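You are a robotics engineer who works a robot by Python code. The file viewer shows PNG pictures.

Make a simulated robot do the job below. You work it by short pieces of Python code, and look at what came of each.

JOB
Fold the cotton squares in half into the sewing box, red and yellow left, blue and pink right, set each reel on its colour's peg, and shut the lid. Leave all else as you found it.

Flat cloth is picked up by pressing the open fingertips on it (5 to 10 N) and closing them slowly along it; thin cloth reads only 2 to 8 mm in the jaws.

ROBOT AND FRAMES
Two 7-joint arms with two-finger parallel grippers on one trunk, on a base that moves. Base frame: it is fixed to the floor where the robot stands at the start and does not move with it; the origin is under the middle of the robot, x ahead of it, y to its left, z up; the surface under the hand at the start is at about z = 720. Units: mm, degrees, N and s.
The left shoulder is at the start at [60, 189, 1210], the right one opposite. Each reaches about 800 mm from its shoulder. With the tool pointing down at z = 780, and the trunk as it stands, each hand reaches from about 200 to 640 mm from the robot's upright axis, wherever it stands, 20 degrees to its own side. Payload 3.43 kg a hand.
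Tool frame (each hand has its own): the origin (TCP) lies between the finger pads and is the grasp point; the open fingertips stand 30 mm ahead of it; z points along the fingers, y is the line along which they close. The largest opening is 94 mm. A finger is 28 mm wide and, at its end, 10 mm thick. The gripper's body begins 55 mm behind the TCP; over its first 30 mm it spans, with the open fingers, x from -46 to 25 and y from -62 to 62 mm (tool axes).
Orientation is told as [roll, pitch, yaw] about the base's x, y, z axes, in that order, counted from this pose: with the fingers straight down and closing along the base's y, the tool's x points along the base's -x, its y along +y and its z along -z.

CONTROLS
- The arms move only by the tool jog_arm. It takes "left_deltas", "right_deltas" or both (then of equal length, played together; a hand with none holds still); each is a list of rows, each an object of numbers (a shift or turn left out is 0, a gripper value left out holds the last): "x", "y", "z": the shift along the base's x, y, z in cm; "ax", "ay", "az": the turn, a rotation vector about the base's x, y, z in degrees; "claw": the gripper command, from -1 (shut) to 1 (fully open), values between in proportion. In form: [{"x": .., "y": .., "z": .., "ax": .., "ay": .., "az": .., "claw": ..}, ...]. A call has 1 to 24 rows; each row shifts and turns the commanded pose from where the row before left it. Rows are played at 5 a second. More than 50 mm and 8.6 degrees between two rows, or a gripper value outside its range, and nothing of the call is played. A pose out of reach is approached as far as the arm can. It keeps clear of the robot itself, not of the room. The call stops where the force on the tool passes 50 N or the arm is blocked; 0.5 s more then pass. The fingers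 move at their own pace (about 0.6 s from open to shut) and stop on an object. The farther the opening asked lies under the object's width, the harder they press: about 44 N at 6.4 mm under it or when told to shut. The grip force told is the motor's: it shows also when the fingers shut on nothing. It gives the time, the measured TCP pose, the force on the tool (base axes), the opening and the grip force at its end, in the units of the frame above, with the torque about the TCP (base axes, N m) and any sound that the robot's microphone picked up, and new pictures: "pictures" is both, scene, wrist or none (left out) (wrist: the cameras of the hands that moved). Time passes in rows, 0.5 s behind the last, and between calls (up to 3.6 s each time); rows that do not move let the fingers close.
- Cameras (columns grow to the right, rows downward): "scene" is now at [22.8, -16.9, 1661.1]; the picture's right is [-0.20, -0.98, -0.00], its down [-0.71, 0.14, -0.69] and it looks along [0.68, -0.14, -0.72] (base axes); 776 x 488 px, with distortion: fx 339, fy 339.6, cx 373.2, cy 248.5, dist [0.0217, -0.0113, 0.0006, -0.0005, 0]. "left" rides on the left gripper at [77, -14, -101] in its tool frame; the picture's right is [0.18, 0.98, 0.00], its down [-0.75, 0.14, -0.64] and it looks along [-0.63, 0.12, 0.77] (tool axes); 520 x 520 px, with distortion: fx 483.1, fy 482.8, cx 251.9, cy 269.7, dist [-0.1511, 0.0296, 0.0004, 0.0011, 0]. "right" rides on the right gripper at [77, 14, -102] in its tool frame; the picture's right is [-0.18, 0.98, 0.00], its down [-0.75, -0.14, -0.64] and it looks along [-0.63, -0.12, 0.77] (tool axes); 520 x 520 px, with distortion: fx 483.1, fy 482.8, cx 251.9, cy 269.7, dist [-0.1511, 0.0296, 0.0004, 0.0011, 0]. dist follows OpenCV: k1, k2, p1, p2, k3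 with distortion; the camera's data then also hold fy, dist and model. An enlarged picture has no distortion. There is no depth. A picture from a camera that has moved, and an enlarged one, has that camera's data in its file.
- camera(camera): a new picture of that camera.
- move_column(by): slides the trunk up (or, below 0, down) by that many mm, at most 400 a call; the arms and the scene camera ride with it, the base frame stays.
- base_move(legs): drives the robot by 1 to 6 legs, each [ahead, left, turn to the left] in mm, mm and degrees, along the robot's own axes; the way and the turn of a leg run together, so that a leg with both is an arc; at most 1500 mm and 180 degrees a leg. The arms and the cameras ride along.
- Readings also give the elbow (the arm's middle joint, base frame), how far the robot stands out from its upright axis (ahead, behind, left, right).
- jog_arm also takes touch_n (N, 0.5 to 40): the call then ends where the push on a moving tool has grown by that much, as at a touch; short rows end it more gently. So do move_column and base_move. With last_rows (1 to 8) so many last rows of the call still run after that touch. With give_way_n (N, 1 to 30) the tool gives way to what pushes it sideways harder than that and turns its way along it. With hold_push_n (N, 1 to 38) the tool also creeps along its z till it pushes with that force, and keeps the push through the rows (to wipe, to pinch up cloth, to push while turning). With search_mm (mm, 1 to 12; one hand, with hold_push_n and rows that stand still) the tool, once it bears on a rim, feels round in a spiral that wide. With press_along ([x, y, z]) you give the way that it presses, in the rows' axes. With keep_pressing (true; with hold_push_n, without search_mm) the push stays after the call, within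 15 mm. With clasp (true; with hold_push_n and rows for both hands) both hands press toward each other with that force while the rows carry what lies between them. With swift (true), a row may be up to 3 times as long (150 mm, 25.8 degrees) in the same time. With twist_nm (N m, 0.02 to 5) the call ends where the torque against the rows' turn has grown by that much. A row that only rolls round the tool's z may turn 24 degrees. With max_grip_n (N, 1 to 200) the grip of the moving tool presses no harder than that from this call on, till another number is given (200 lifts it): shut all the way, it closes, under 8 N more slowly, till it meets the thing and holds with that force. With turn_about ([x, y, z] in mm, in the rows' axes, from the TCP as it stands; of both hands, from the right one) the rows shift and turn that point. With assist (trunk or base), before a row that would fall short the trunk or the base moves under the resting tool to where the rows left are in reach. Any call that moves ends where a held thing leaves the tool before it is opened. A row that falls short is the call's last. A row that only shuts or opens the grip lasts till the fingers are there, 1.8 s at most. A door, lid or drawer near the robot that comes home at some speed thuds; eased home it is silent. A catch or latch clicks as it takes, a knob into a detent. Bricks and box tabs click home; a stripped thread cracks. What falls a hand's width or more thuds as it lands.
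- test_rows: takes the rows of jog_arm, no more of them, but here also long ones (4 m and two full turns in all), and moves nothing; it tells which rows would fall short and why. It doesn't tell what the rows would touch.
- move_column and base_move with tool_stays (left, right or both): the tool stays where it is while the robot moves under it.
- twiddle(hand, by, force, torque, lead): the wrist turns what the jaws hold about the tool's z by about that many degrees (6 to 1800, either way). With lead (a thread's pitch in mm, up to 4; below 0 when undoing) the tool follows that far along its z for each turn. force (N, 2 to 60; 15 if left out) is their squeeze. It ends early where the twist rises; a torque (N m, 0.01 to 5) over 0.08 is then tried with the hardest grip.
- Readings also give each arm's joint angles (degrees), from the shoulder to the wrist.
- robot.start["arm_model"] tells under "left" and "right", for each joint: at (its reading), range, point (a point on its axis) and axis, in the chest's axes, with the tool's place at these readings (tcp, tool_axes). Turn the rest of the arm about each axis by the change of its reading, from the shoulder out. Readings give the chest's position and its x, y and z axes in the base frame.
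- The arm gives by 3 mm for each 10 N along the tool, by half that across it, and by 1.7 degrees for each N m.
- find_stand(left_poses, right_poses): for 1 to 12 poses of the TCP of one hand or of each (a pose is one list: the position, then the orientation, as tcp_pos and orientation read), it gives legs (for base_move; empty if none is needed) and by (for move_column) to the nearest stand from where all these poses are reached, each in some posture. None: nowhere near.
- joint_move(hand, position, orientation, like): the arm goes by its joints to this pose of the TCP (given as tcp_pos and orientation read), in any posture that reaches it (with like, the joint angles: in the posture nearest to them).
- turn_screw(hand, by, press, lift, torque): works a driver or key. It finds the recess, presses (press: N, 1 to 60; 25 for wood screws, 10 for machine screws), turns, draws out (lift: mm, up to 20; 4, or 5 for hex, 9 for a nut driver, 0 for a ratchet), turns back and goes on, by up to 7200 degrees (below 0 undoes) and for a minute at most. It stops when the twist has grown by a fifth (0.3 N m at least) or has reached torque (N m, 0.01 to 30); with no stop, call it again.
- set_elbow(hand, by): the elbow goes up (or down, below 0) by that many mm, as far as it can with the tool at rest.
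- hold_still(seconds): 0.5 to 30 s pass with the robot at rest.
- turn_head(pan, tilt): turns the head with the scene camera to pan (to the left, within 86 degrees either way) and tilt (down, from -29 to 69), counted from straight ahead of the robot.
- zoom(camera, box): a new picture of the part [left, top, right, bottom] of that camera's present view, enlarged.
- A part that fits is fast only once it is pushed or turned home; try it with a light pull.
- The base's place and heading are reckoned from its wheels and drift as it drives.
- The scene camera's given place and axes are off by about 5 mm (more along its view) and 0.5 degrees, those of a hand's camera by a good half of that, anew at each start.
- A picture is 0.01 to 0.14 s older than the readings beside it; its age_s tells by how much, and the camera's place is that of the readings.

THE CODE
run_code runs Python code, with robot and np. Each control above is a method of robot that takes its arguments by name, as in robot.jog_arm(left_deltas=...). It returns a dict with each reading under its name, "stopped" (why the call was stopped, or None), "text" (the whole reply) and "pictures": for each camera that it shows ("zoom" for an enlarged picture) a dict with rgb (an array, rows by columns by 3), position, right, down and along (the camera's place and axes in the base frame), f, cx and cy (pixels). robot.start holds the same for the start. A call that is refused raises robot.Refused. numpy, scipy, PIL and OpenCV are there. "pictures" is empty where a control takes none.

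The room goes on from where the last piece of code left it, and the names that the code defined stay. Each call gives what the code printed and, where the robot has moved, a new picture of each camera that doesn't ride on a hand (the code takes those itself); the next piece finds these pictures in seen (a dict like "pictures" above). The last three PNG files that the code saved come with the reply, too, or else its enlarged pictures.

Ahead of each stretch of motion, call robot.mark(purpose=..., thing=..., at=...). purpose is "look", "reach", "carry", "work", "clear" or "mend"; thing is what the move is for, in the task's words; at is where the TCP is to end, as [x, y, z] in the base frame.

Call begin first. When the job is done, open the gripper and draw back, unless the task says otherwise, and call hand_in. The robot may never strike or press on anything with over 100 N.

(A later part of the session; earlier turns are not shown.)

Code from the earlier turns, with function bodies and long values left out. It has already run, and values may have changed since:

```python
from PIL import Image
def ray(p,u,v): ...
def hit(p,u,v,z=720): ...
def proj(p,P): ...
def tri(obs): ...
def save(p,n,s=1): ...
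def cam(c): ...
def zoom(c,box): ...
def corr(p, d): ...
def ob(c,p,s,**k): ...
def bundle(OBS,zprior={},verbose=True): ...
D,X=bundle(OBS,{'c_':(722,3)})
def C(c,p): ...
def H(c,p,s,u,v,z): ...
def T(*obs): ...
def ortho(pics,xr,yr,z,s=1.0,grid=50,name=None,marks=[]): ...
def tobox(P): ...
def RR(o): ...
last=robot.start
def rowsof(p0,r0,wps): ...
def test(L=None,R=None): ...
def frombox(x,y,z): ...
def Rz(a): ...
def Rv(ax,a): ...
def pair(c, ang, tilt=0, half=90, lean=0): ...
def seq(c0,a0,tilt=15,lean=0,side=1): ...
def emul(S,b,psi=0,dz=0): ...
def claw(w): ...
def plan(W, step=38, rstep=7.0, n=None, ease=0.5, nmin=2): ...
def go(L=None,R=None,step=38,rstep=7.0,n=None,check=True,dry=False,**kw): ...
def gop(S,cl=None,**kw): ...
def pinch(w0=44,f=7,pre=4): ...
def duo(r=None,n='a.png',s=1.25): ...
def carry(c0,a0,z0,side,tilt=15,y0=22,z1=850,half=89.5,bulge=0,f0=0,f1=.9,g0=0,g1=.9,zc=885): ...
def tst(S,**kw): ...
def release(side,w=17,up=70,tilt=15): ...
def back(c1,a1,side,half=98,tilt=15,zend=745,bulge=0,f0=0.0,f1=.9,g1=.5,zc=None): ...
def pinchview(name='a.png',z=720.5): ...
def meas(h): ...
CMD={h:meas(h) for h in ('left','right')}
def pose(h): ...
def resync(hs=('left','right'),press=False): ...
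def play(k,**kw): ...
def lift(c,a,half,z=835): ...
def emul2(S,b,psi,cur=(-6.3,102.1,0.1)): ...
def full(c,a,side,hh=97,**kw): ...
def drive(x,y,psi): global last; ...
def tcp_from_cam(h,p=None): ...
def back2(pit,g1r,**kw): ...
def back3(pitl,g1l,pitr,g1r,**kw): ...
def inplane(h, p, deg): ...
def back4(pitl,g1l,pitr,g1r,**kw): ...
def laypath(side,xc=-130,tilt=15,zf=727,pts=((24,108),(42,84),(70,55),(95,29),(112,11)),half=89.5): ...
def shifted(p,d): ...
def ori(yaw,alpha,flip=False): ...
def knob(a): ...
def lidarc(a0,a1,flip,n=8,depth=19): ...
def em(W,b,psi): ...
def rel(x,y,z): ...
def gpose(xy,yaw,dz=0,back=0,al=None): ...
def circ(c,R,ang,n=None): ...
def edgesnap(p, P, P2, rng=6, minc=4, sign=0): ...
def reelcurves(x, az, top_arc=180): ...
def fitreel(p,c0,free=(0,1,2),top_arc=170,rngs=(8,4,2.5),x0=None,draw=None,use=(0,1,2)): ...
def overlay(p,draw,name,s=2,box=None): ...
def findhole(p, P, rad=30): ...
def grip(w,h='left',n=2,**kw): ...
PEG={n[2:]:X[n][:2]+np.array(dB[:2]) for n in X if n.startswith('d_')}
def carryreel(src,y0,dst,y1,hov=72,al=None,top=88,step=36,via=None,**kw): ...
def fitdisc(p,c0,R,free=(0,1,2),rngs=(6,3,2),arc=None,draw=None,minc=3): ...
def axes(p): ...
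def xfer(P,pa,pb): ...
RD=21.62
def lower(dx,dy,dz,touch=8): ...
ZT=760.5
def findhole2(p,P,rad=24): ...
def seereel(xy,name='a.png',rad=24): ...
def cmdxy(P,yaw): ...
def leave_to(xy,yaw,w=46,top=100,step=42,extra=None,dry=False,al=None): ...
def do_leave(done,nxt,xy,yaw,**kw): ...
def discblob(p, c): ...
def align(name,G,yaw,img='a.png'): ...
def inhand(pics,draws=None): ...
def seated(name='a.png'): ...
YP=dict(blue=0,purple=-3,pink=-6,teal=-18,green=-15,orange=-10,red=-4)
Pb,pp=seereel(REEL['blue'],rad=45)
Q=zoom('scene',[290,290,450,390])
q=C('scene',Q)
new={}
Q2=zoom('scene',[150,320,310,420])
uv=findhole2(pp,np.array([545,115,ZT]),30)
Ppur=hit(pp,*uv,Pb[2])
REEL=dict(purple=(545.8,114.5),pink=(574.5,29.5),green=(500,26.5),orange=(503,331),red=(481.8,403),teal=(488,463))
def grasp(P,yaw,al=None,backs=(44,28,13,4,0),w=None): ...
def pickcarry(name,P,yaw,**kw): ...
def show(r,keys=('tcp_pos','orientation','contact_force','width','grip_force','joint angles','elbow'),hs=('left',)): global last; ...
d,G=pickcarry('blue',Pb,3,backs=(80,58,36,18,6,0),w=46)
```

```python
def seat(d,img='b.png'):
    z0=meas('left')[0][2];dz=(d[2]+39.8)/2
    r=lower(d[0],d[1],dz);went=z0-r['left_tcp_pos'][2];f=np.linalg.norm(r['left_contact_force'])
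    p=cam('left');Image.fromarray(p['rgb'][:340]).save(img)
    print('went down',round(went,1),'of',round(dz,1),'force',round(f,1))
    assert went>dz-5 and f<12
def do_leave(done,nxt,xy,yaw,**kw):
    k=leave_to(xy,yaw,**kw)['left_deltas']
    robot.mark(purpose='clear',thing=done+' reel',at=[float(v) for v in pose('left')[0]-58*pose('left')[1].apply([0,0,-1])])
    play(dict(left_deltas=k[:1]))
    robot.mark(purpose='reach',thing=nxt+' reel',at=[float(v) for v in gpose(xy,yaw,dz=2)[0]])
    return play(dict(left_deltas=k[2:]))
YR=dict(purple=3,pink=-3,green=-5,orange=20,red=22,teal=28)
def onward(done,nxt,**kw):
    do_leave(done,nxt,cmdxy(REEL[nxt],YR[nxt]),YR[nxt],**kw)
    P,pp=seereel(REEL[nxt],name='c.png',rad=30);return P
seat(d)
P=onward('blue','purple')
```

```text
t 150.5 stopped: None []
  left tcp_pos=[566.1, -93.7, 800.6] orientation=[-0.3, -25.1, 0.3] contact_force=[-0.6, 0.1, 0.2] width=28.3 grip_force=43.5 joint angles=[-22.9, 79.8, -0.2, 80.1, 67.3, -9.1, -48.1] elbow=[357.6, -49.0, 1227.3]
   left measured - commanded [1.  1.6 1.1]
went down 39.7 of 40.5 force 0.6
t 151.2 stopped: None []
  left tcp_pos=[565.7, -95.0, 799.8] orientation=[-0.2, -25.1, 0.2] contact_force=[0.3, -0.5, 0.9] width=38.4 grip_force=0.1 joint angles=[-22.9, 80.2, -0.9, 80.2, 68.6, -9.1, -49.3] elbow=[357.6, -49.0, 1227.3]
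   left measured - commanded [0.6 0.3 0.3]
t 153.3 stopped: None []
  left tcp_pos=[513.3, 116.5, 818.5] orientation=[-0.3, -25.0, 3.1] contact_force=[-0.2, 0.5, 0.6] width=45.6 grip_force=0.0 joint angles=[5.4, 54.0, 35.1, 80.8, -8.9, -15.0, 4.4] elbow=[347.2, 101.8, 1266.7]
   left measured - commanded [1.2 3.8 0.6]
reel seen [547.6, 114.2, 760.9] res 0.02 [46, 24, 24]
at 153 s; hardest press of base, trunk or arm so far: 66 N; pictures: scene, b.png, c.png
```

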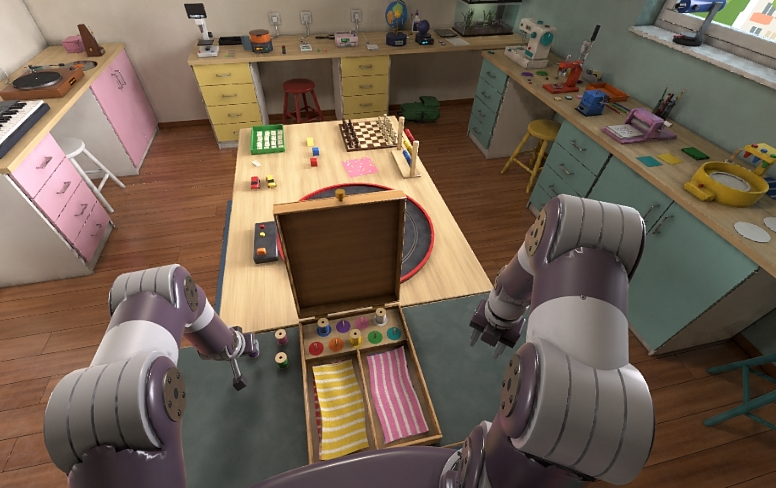

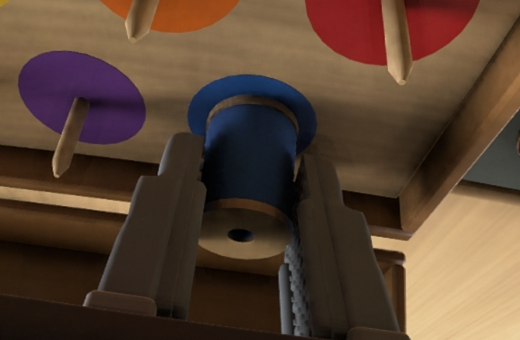

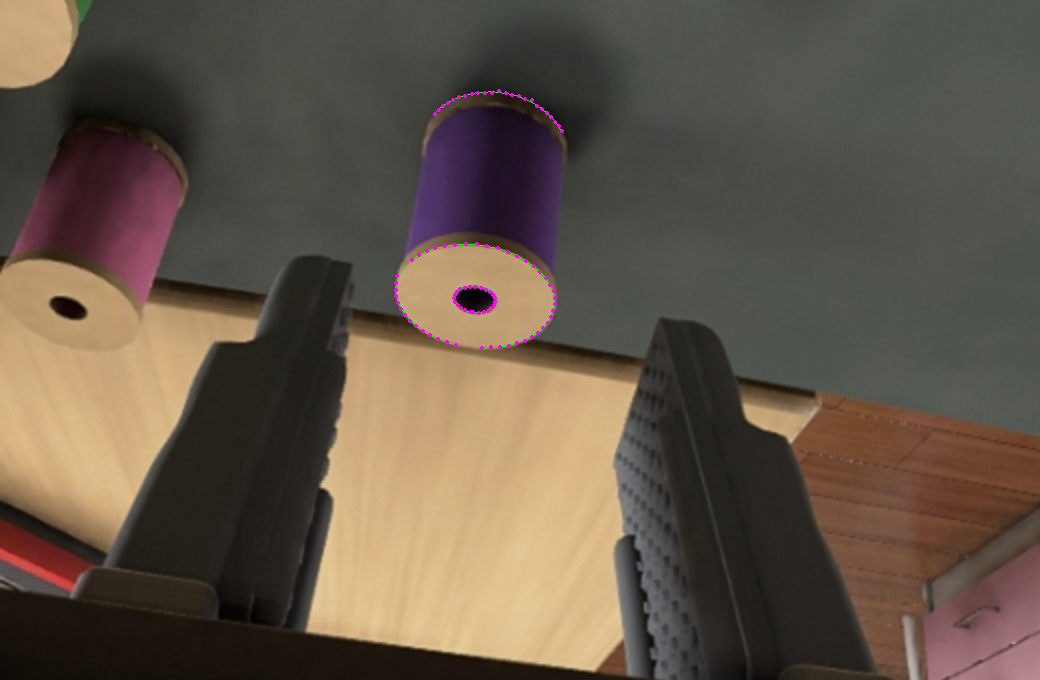

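```python
CMD['left']=(CMD['left'][0]+np.array([.5,1.3,0]),CMD['left'][1])
d,G=pickcarry('purple',P,YR['purple'],top=93)
```

```text
t 155.4 stopped: None []
  left tcp_pos=[537.5, 115.1, 770.1] orientation=[-0.3, -25.2, 3.1] contact_force=[0.1, 0.9, 0.0] width=29.2 grip_force=34.6 joint angles=[4.7, 66.5, 31.5, 69.2, -9.0, -12.7, 5.3] elbow=[352.0, 102.7, 1209.0]
   left measured - commanded [0.3 1.4 0.1]
t 158.1 stopped: None []
  left tcp_pos=[567.9, -151.5, 839.5] orientation=[-0.3, -25.0, -2.7] contact_force=[0.5, 0.4, -0.7] width=29.6 grip_force=43.7 joint angles=[-28.9, 81.5, -11.5, 83.6, 107.8, -10.1, -86.1] elbow=[343.2, -77.8, 1255.5]
   left measured - commanded [ 0.5  1.  -0.5]
in hand [0.5, -2.9, -0.2] lean deg [0.4, 0.1] res 0.14 [[23, 24, 40, 24], [6, 21, 35, 24]]
reel bottom [ 576.4 -155.2  787.8] disc [ 577.4 -154.3  749. ] res 0.01 78 -> move [ 1.   1.  38.7]
by lift the gap is 39.8
at 158 s; hardest press of base, trunk or arm so far: 66 N; pictures: scene, a.png
```

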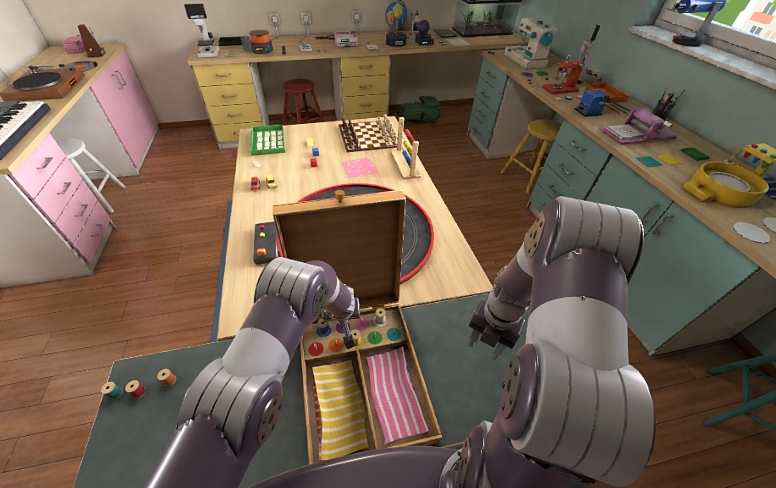

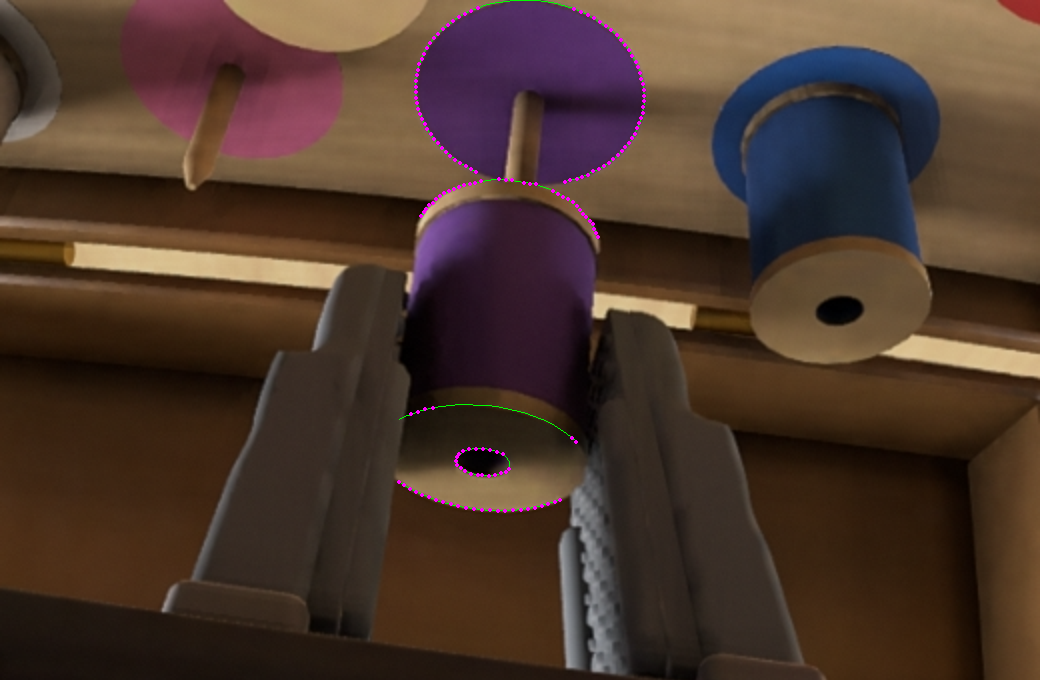

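```python
seat(d)
P=onward('purple','pink')
```

```text
t 160.1 stopped: None []
  left tcp_pos=[568.8, -150.0, 801.4] orientation=[-0.2, -25.0, -2.7] contact_force=[-0.3, -0.3, -0.9] width=29.6 grip_force=43.6 joint angles=[-28.7, 87.6, -10.6, 77.3, 104.3, -9.8, -82.8] elbow=[346.2, -76.5, 1215.8]
   left measured - commanded [0.4 1.5 0.6]
went down 38.1 of 39.3 force 1.0
t 160.7 stopped: None []
  left tcp_pos=[569.6, -151.2, 801.2] orientation=[-0.2, -24.9, -2.7] contact_force=[-0.3, -1.1, 0.5] width=39.5 grip_force=0.0 joint angles=[-28.8, 87.8, -10.8, 77.0, 106.3, -10.0, -84.8] elbow=[347.2, -78.5, 1215.7]
   left measured - commanded [1.2 0.3 0.4]
t 162.7 stopped: None []
  left tcp_pos=[540.4, 32.3, 816.4] orientation=[-0.2, -25.2, -3.0] contact_force=[-1.1, 0.1, 0.7] width=46.3 grip_force=0.2 joint angles=[-6.0, 56.2, 36.3, 72.7, 0.5, -10.6, 0.1] elbow=[349.2, 45.8, 1254.1]
   left measured - commanded [-0.4  1.  -1.5]
reel seen [574.7, 28.9, 760.6] res 0.02 [21, 24, 19]
at 163 s; hardest press of base, trunk or arm so far: 66 N; pictures: scene, b.png, c.png
```

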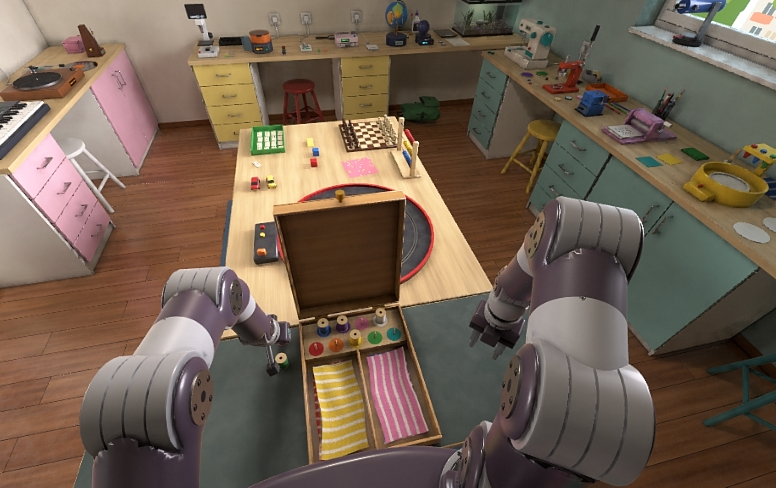

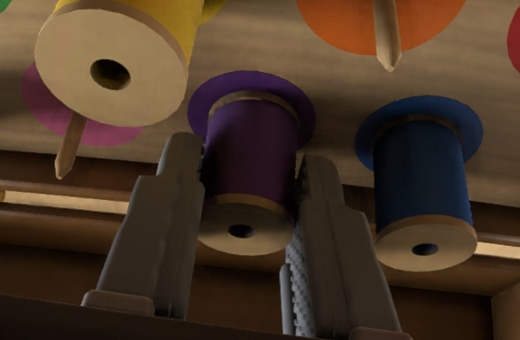

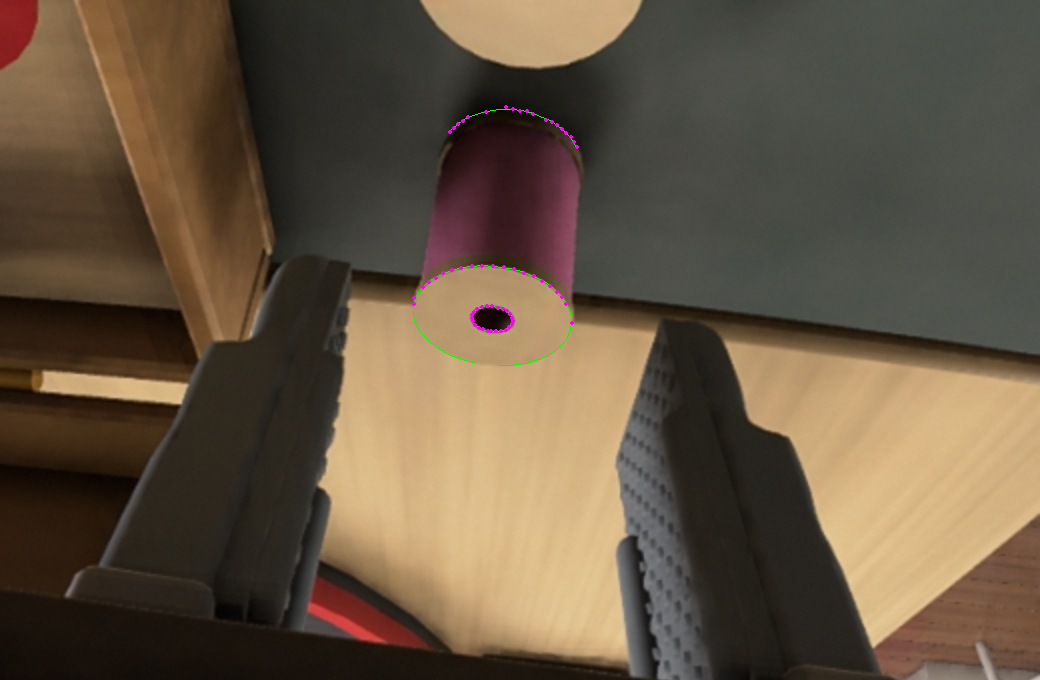

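```python
d,G=pickcarry('pink',P,YR['pink'],top=93)
```

```text
t 164.8 stopped: None []
  left tcp_pos=[562.5, 32.3, 771.5] orientation=[0.1, -24.9, -3.0] contact_force=[-0.5, -0.1, 0.6] width=29.8 grip_force=43.3 joint angles=[-6.1, 68.9, 31.4, 61.2, 2.1, -6.6, -1.4] elbow=[359.6, 44.7, 1203.8]
   left measured - commanded [-1.7  2.9  1.5]
t 167.2 stopped: None []
  left tcp_pos=[571.6, -208.8, 840.9] orientation=[0.0, -25.3, -5.9] contact_force=[-0.5, 0.1, -0.8] width=29.7 grip_force=43.7 joint angles=[-34.1, 85.6, -13.2, 74.5, 132.5, -14.7, -109.8] elbow=[331.1, -106.1, 1236.6]
   left measured - commanded [1.2 0.6 0.9]
in hand [0.2, -2.0, 2.0] lean deg [-0.3, -0.1] res 0.13 [[23, 24, 38, 24], [9, 21, 39, 24]]
reel bottom [ 582.7 -211.3  789.5] disc [ 580.3 -211.8  749.2] res 0.05 71 -> move [-2.4 -0.5 40.3]
by lift the gap is 39.8
at 167 s; hardest press of base, trunk or arm so far: 66 N; pictures: scene, a.png
```

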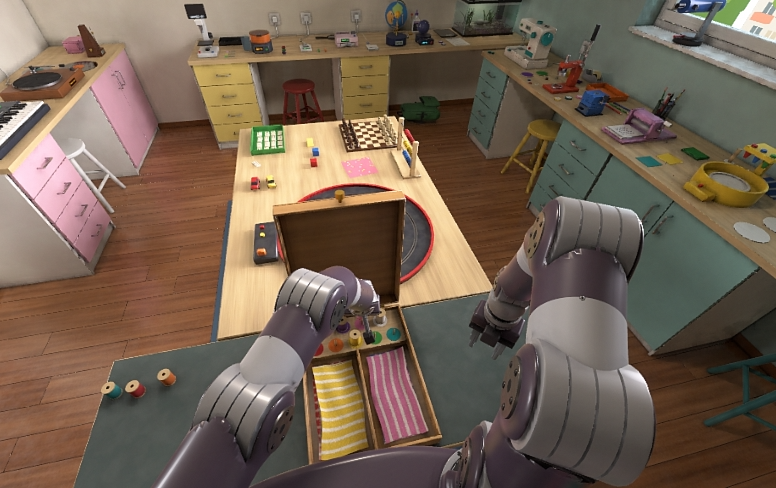

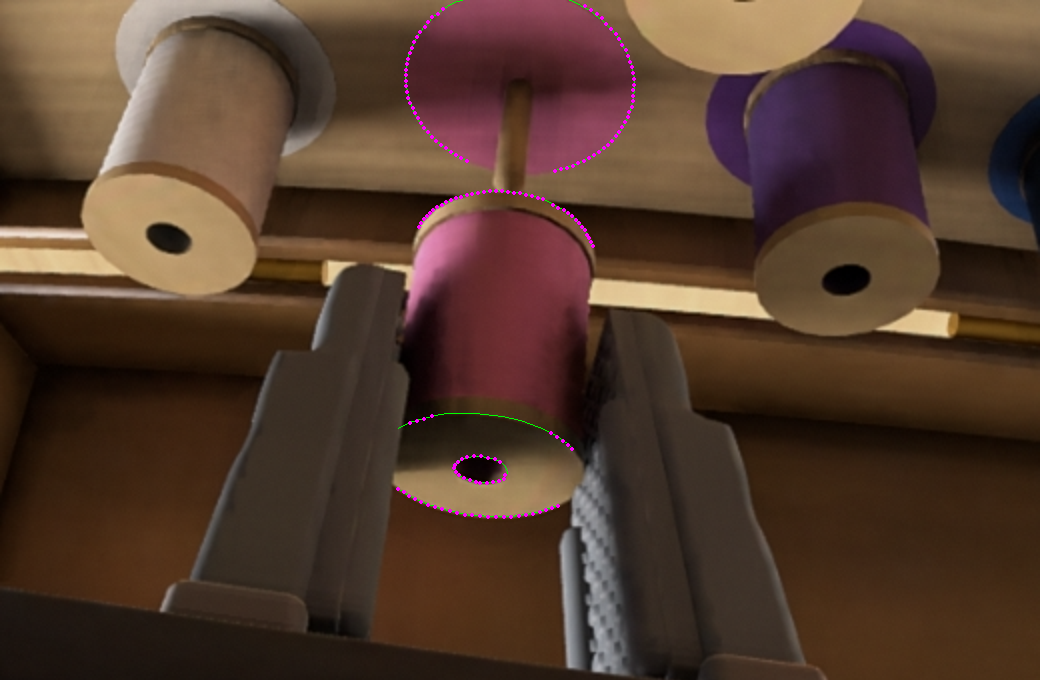

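```python
seat(d)
P=onward('pink','green')
```

```text
t 169.2 stopped: None []
  left tcp_pos=[568.2, -208.9, 799.3] orientation=[0.0, -25.3, -6.0] contact_force=[1.9, -0.3, 0.7] width=29.7 grip_force=43.8 joint angles=[-34.4, 92.0, -12.3, 68.0, 129.7, -14.3, -106.6] elbow=[332.5, -108.2, 1197.3]
   left measured - commanded [ 0.2  1.  -0.7]
went down 41.6 of 40.0 force 2.0
t 169.7 stopped: None []
  left tcp_pos=[568.1, -207.8, 800.9] orientation=[0.3, -25.2, -5.9] contact_force=[0.2, -0.5, -0.8] width=38.5 grip_force=0.0 joint angles=[-34.3, 92.0, -12.3, 67.9, 130.5, -14.4, -107.5] elbow=[332.5, -108.2, 1197.3]
   left measured - commanded [0.1 2.1 0.9]
t 172.0 stopped: None []
  left tcp_pos=[464.4, 32.6, 817.0] orientation=[-0.2, -25.0, -5.2] contact_force=[0.1, 0.5, 0.0] width=45.6 grip_force=0.1 joint angles=[-6.4, 61.2, 19.4, 103.2, -1.4, -29.0, 0.2] elbow=[357.8, 41.9, 1278.5]
   left measured - commanded [-2.   3.2 -0.9]
reel seen [500.1, 28.3, 759.2] res 0.07 [46, 24, 17]
at 172 s; hardest press of base, trunk or arm so far: 66 N; pictures: scene, b.png, c.png
```

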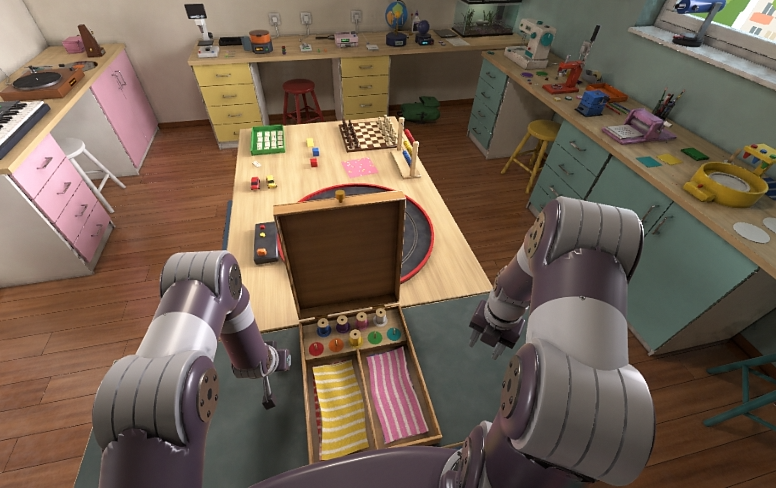

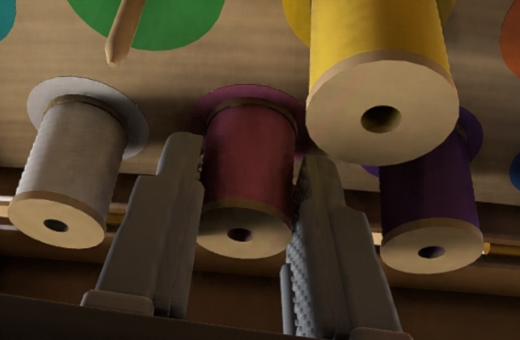

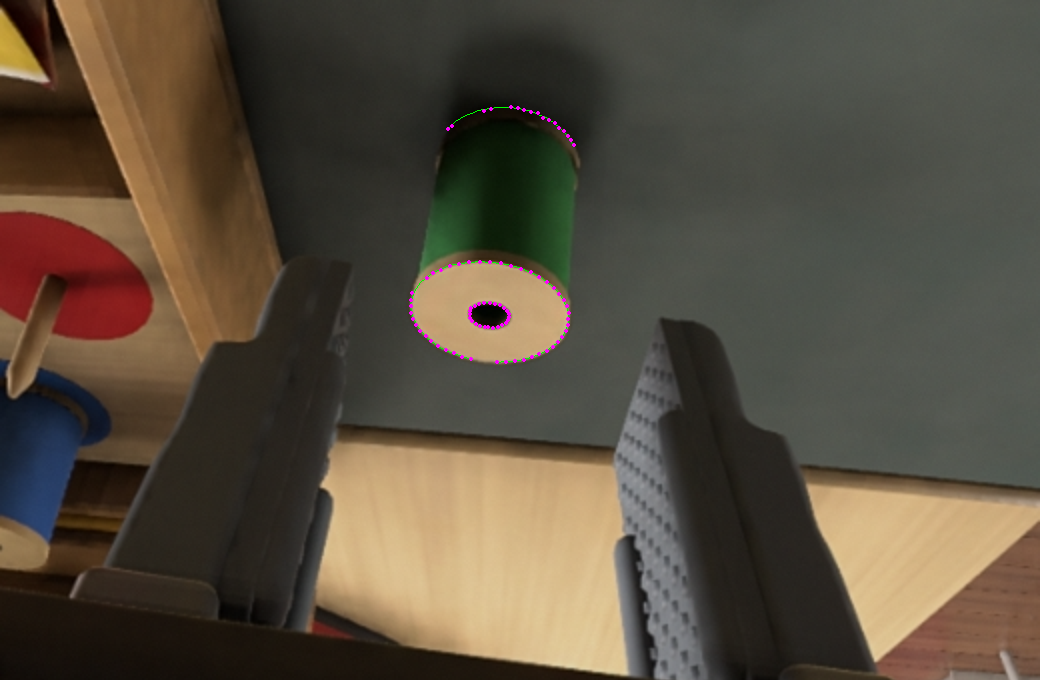

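```python
YP.update(green=-10,teal=-13,orange=-5,red=0)
d,G=pickcarry('green',P,YR['green'],top=93)
```

```text
t 173.9 stopped: None []
  left tcp_pos=[488.9, 30.2, 770.5] orientation=[0.0, -25.1, -5.2] contact_force=[-0.9, 0.2, 0.8] width=29.1 grip_force=32.8 joint angles=[-6.4, 71.4, 17.4, 91.6, -1.2, -25.5, 0.1] elbow=[369.7, 39.6, 1229.6]
   left measured - commanded [-0.7  1.   0.5]
t 176.7 stopped: None []
  left tcp_pos=[517.9, -238.9, 841.2] orientation=[0.0, -25.2, -9.9] contact_force=[0.1, -1.7, -0.8] width=29.1 grip_force=43.2 joint angles=[-40.1, 81.5, -11.8, 84.0, 107.3, -12.0, -82.2] elbow=[312.2, -131.8, 1253.2]
   left measured - commanded [0.3 1.7 1.2]
in hand [0.1, -1.9, 2.0] lean deg [-0.3, -0.3] res 0.13 [[23, 24, 36, 24], [22, 23, 36, 24]]
reel bottom [ 529.1 -244.   790.2] disc [ 526.8 -244.1  750.1] res 0.03 72 -> move [-2.3 -0.1 40.2]
by lift the gap is 39.8
at 177 s; hardest press of base, trunk or arm so far: 66 N; pictures: scene, a.png
```

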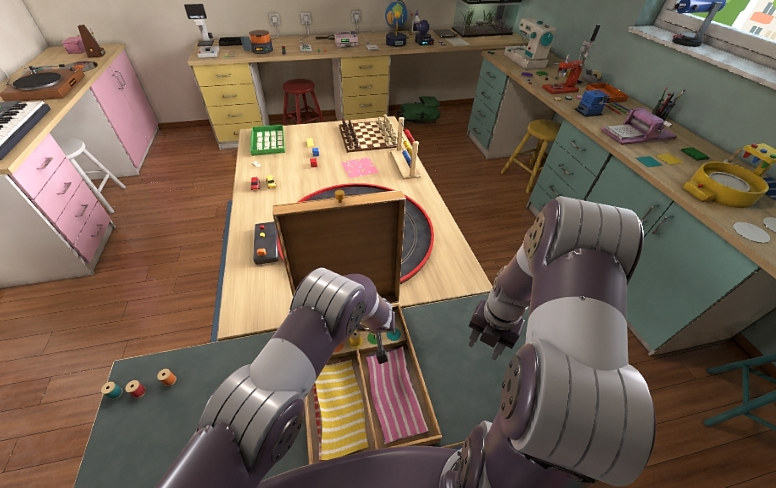

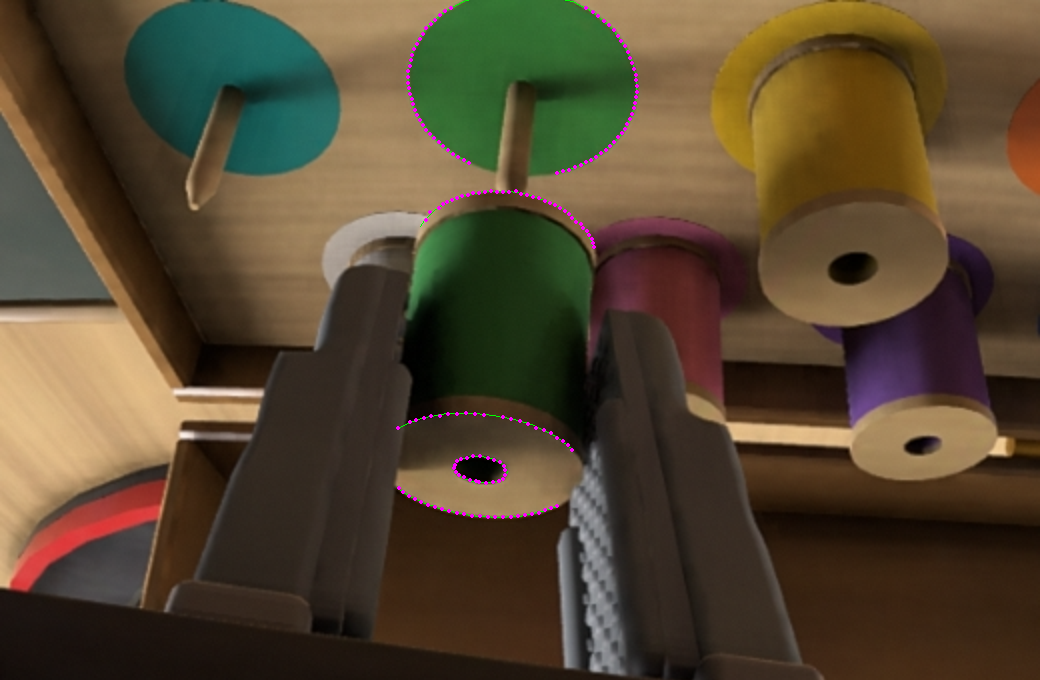

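```python
seat(d)
P=onward('green','orange')
```

```text
t 178.7 stopped: None []
  left tcp_pos=[515.0, -239.6, 801.3] orientation=[0.1, -25.2, -9.8] contact_force=[0.7, 0.3, -0.1] width=29.1 grip_force=42.9 joint angles=[-40.3, 87.6, -10.6, 77.9, 102.1, -11.9, -76.5] elbow=[311.5, -132.9, 1216.5]
   left measured - commanded [-0.4  1.1  1.3]
went down 39.9 of 40.0 force 0.8
t 179.2 stopped: None []
  left tcp_pos=[515.4, -239.7, 801.3] orientation=[0.1, -25.1, -9.9] contact_force=[0.3, -0.4, 0.4] width=38.9 grip_force=0.1 joint angles=[-40.3, 87.7, -10.8, 77.8, 103.2, -11.9, -77.8] elbow=[310.6, -134.3, 1216.0]
   left measured - commanded [0.  1.  1.3]
t 183.6 stopped: None []
  left tcp_pos=[471.7, 321.7, 817.9] orientation=[0.1, -25.1, 20.0] contact_force=[0.1, 0.4, 1.3] width=45.9 grip_force=0.0 joint angles=[32.3, 66.1, 15.7, 85.8, -27.7, -13.5, 13.7] elbow=[309.8, 239.4, 1261.2]
   left measured - commanded [0.4 2.2 0. ]
reel seen [503.7, 333.9, 760.5] res 0.01 [45, 24, 24]
at 184 s; hardest press of base, trunk or arm so far: 66 N; pictures: scene, b.png, c.png
```

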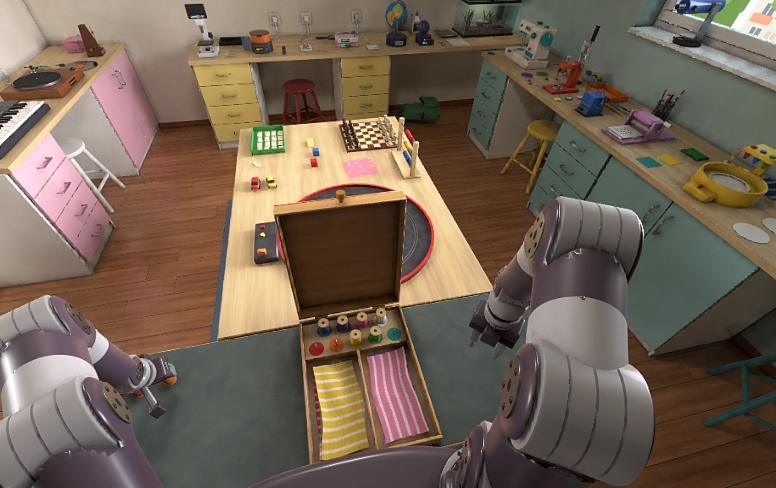

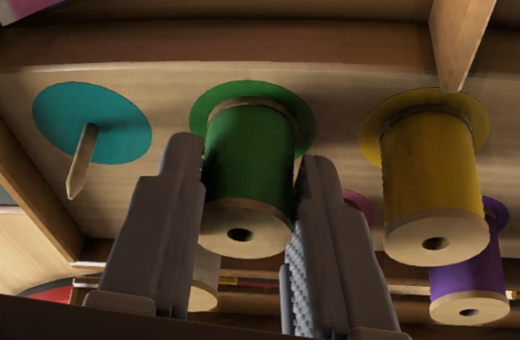

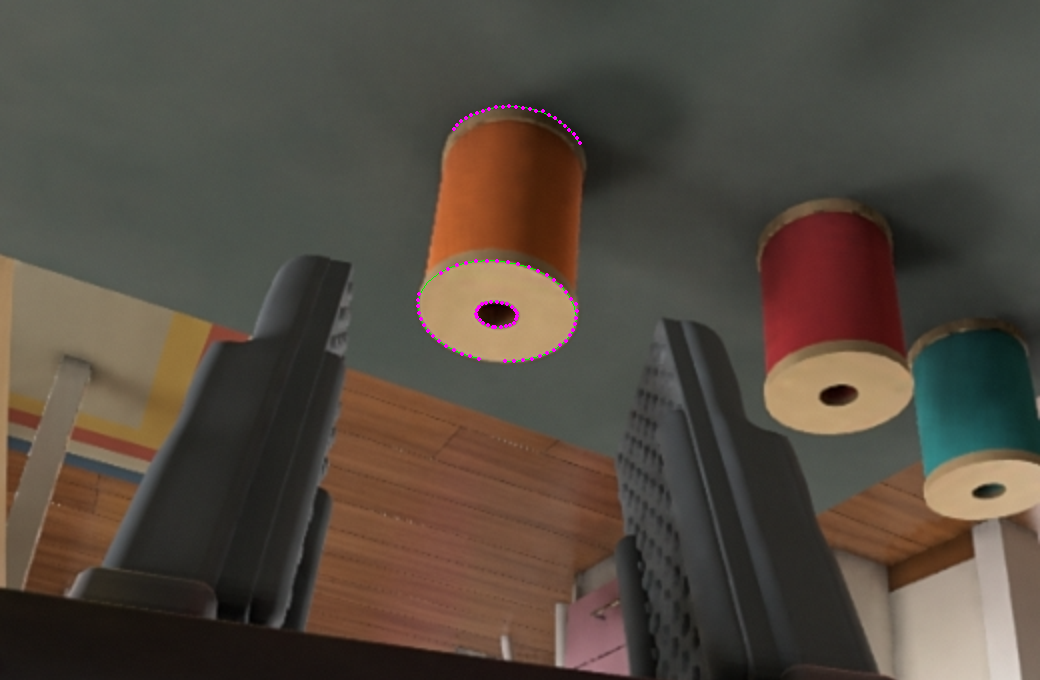

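```python
pp=C('left',cam('left'))
for n,uv in (('red',(418.5,197.5)),('teal',(494,245))):
    c=hit(pp,*uv,P[2]);print(n,c,REEL[n]);REEL[n]=tuple(c[:2])
d,G=pickcarry('orange',P,YR['orange'],top=90)
```

```text
red [483.9 405.3 760.5] (481.8, 403)
teal [489.3 464.7 760.5] (488, 463)
t 186.0 stopped: None []
  left tcp_pos=[494.8, 329.9, 768.6] orientation=[-0.3, -25.4, 20.2] contact_force=[-0.6, 0.0, 0.3] width=29.9 grip_force=43.2 joint angles=[31.7, 79.5, 9.2, 75.3, -36.0, -10.7, 22.9] elbow=[320.8, 238.1, 1205.3]
   left measured - commanded [ 1.  -0.4 -1.4]
t 190.3 stopped: None []
  left tcp_pos=[511.3, -127.0, 840.8] orientation=[-0.3, -25.1, -4.5] contact_force=[-0.1, -0.2, -0.5] width=29.9 grip_force=43.5 joint angles=[-28.9, 63.8, 13.4, 88.4, 44.4, -12.8, -23.6] elbow=[330.9, -74.8, 1279.1]
   left measured - commanded [-0.3 -0.4  0.8]
in hand [0.4, -1.4, -0.9] lean deg [-0.0, 0.3] res 0.13 [[23, 24, 40, 24], [23, 22, 40, 24]]
reel bottom [ 520.  -129.5  790.1] disc [ 520.4 -128.1  749.3] res 0.03 76 -> move [ 0.4  1.4 40.7]
by lift the gap is 39.8
at 190 s; hardest press of base, trunk or arm so far: 66 N; pictures: scene, a.png
```

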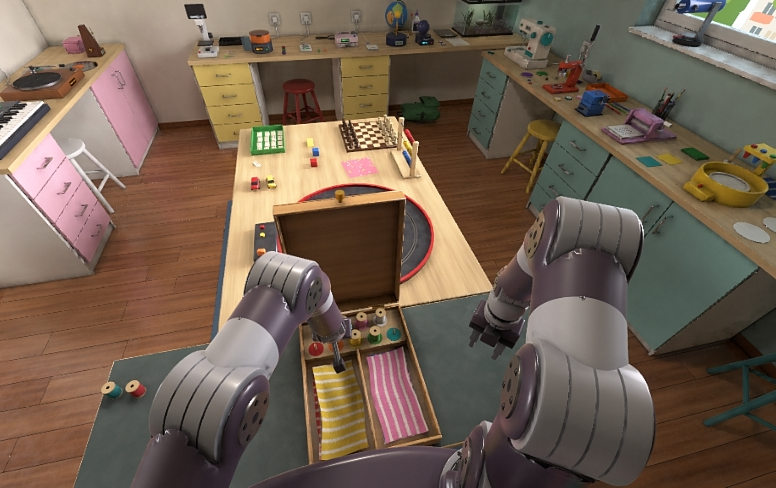

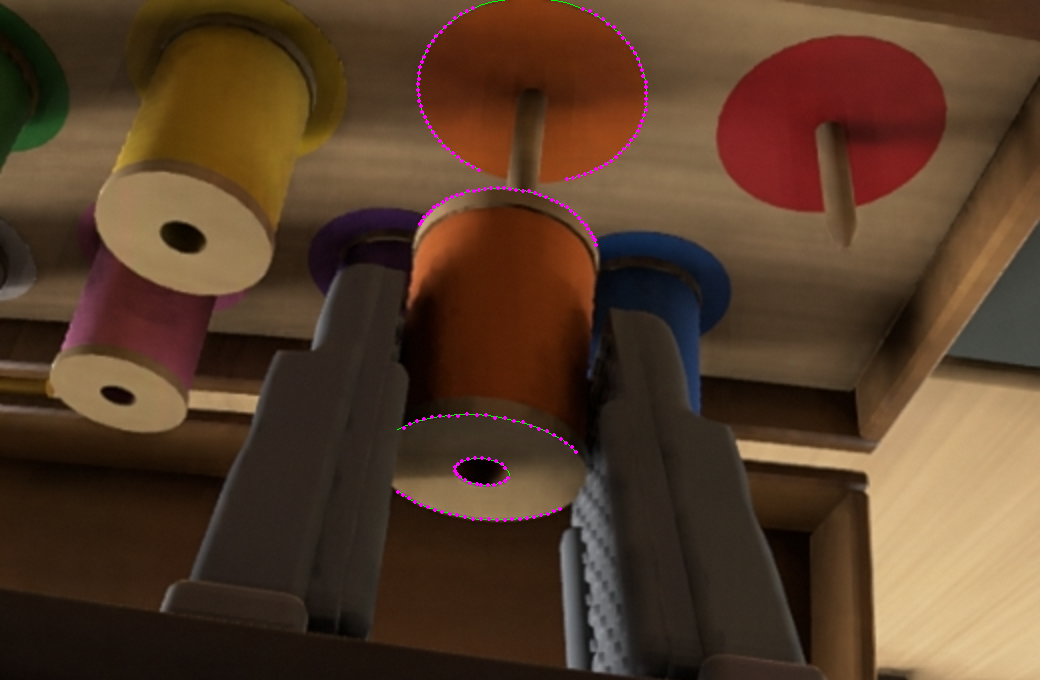

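```python
seat(d)
YR.update(red=38,teal=32)
P=onward('orange','red',w=43)
```

```text
t 192.3 stopped: None []
  left tcp_pos=[511.6, -122.6, 799.1] orientation=[-0.2, -25.1, -4.5] contact_force=[-0.2, 0.5, 0.0] width=29.9 grip_force=43.6 joint angles=[-28.5, 69.9, 15.4, 81.6, 40.2, -13.6, -19.6] elbow=[337.7, -72.9, 1242.6]
   left measured - commanded [-0.4  2.6 -0.7]
went down 41.7 of 40.3 force 0.5
t 193.0 stopped: None []
  left tcp_pos=[511.8, -123.0, 798.8] orientation=[-0.2, -25.0, -5.1] contact_force=[0.1, -0.2, -0.1] width=38.6 grip_force=0.0 joint angles=[-28.4, 69.9, 15.4, 81.4, 39.7, -13.4, -19.7] elbow=[339.4, -70.9, 1239.8]
   left measured - commanded [-0.2  2.2 -1. ]
t 197.2 stopped: None []
  left tcp_pos=[457.9, 385.1, 817.3] orientation=[0.0, -25.0, 37.9] contact_force=[-0.6, -0.2, 0.2] width=42.7 grip_force=0.2 joint angles=[36.7, 66.5, 19.7, 75.7, -4.8, -7.0, 3.7] elbow=[298.0, 259.3, 1252.1]
   left measured - commanded [ 0.5  0.6 -0.6]
reel seen [483.2, 404.9, 760.7] res 0.01 [44, 24, 22]
at 197 s; hardest press of base, trunk or arm so far: 66 N; pictures: scene, b.png, c.png
```

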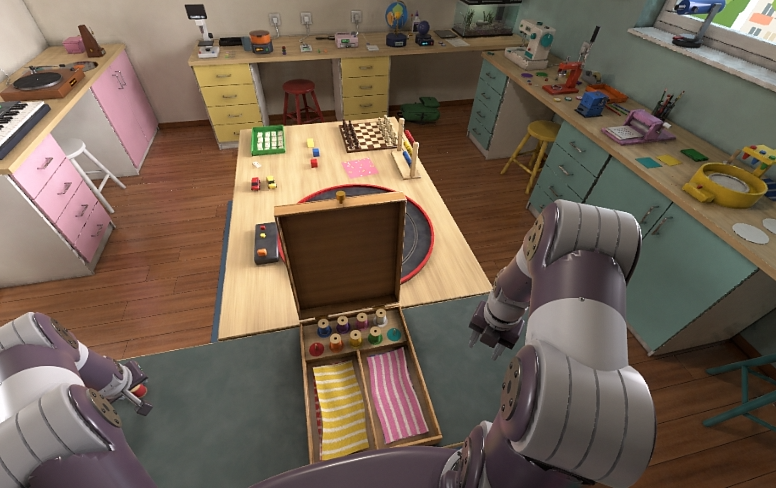

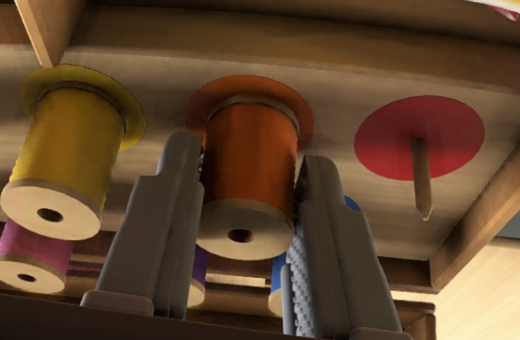

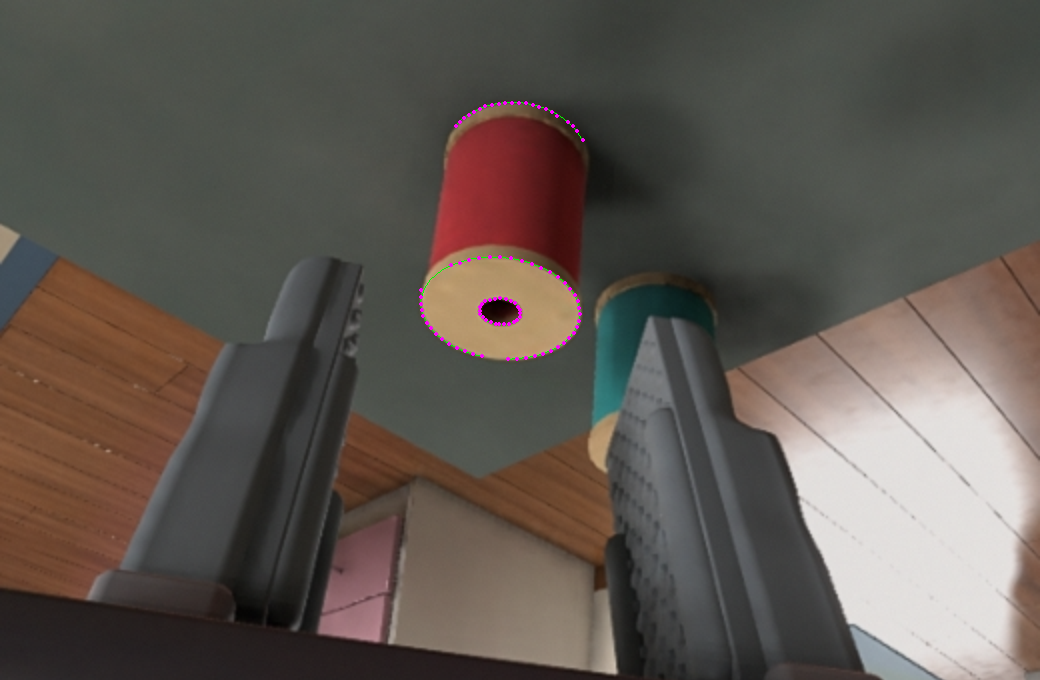

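```python
d,G=pickcarry('red',P,YR['red'],top=88)
```

```text
t 199.3 stopped: None []
  left tcp_pos=[475.5, 398.8, 769.8] orientation=[-0.2, -25.1, 38.2] contact_force=[-0.2, -0.3, 1.3] width=27.8 grip_force=43.2 joint angles=[36.9, 79.9, 13.7, 64.5, -10.6, -3.4, 9.7] elbow=[303.9, 260.7, 1192.8]
   left measured - commanded [ 0.6  0.4 -0.2]
t 203.7 stopped: None []
  left tcp_pos=[508.4, -68.5, 841.2] orientation=[-0.2, -25.3, 0.0] contact_force=[0.9, -0.2, 0.1] width=27.8 grip_force=43.2 joint angles=[-22.4, 58.3, 22.6, 88.2, 32.5, -15.5, -13.2] elbow=[339.4, -38.0, 1285.5]
   left measured - commanded [-0.3  1.3  1.2]
in hand [0.0, -1.2, 2.6] lean deg [-0.1, 0.3] res 0.12 [[22, 24, 40, 24], [22, 23, 38, 24]]
reel bottom [521.4 -71.9 788.7] disc [518.7 -70.6 748.5] res 0.02 74 -> move [-2.7  1.3 40.2]
by lift the gap is 39.8
at 204 s; hardest press of base, trunk or arm so far: 66 N; pictures: scene, a.png
```

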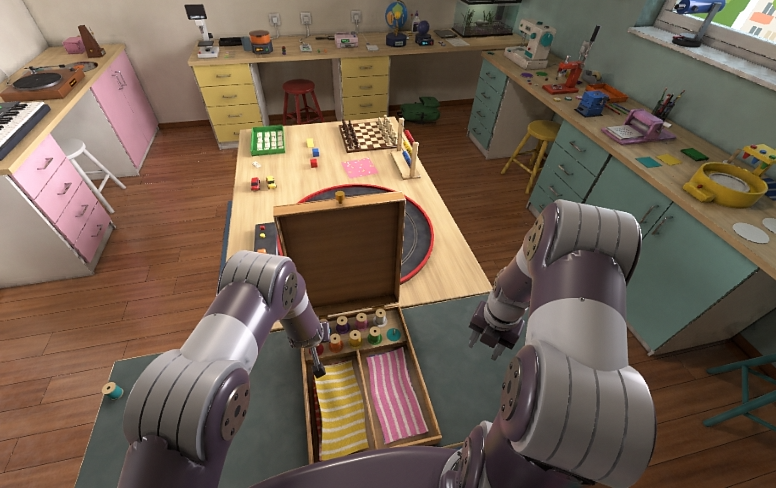

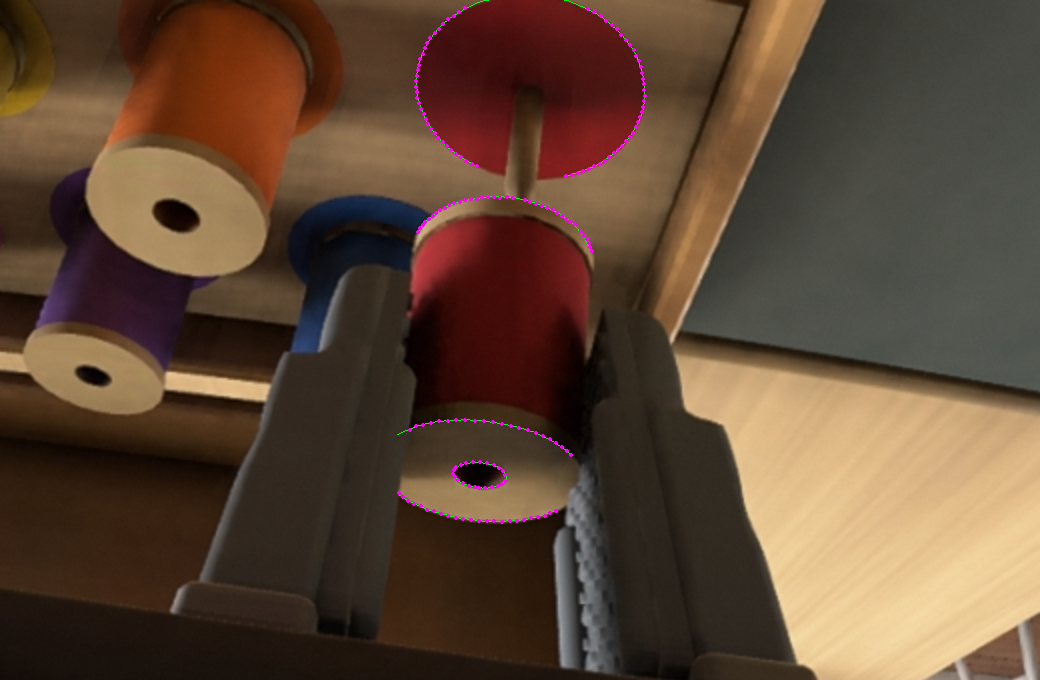

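```python
seat(d)
P=onward('red','teal')
```

```text
t 205.7 stopped: None []
  left tcp_pos=[504.9, -68.1, 799.0] orientation=[-0.2, -25.2, 0.1] contact_force=[0.8, -1.0, -0.4] width=27.8 grip_force=42.9 joint angles=[-22.5, 64.7, 24.2, 82.2, 29.4, -17.1, -9.8] elbow=[347.4, -40.8, 1248.1]
   left measured - commanded [-1.1  0.4 -1.1]
went down 42.2 of 40.0 force 1.3
t 206.2 stopped: None []
  left tcp_pos=[505.1, -67.6, 800.2] orientation=[-0.1, -25.2, 0.1] contact_force=[-0.1, -0.1, 0.5] width=38.8 grip_force=0.1 joint angles=[-22.4, 64.7, 24.0, 82.1, 29.6, -17.0, -10.1] elbow=[347.4, -40.8, 1248.1]
   left measured - commanded [-0.9  0.9  0.1]
t 210.1 stopped: None []
  left tcp_pos=[459.1, 449.4, 817.6] orientation=[-0.3, -25.3, 32.1] contact_force=[0.4, 1.0, -0.5] width=46.0 grip_force=0.0 joint angles=[43.9, 85.9, -12.0, 80.5, -99.4, -6.4, 86.6] elbow=[279.9, 295.3, 1233.5]
   left measured - commanded [-1.6  2.6 -0.3]
reel seen [490.0, 465.0, 760.1] res 0.02 [44, 24, 24]
at 210 s; hardest press of base, trunk or arm so far: 66 N; pictures: scene, b.png, c.png
```

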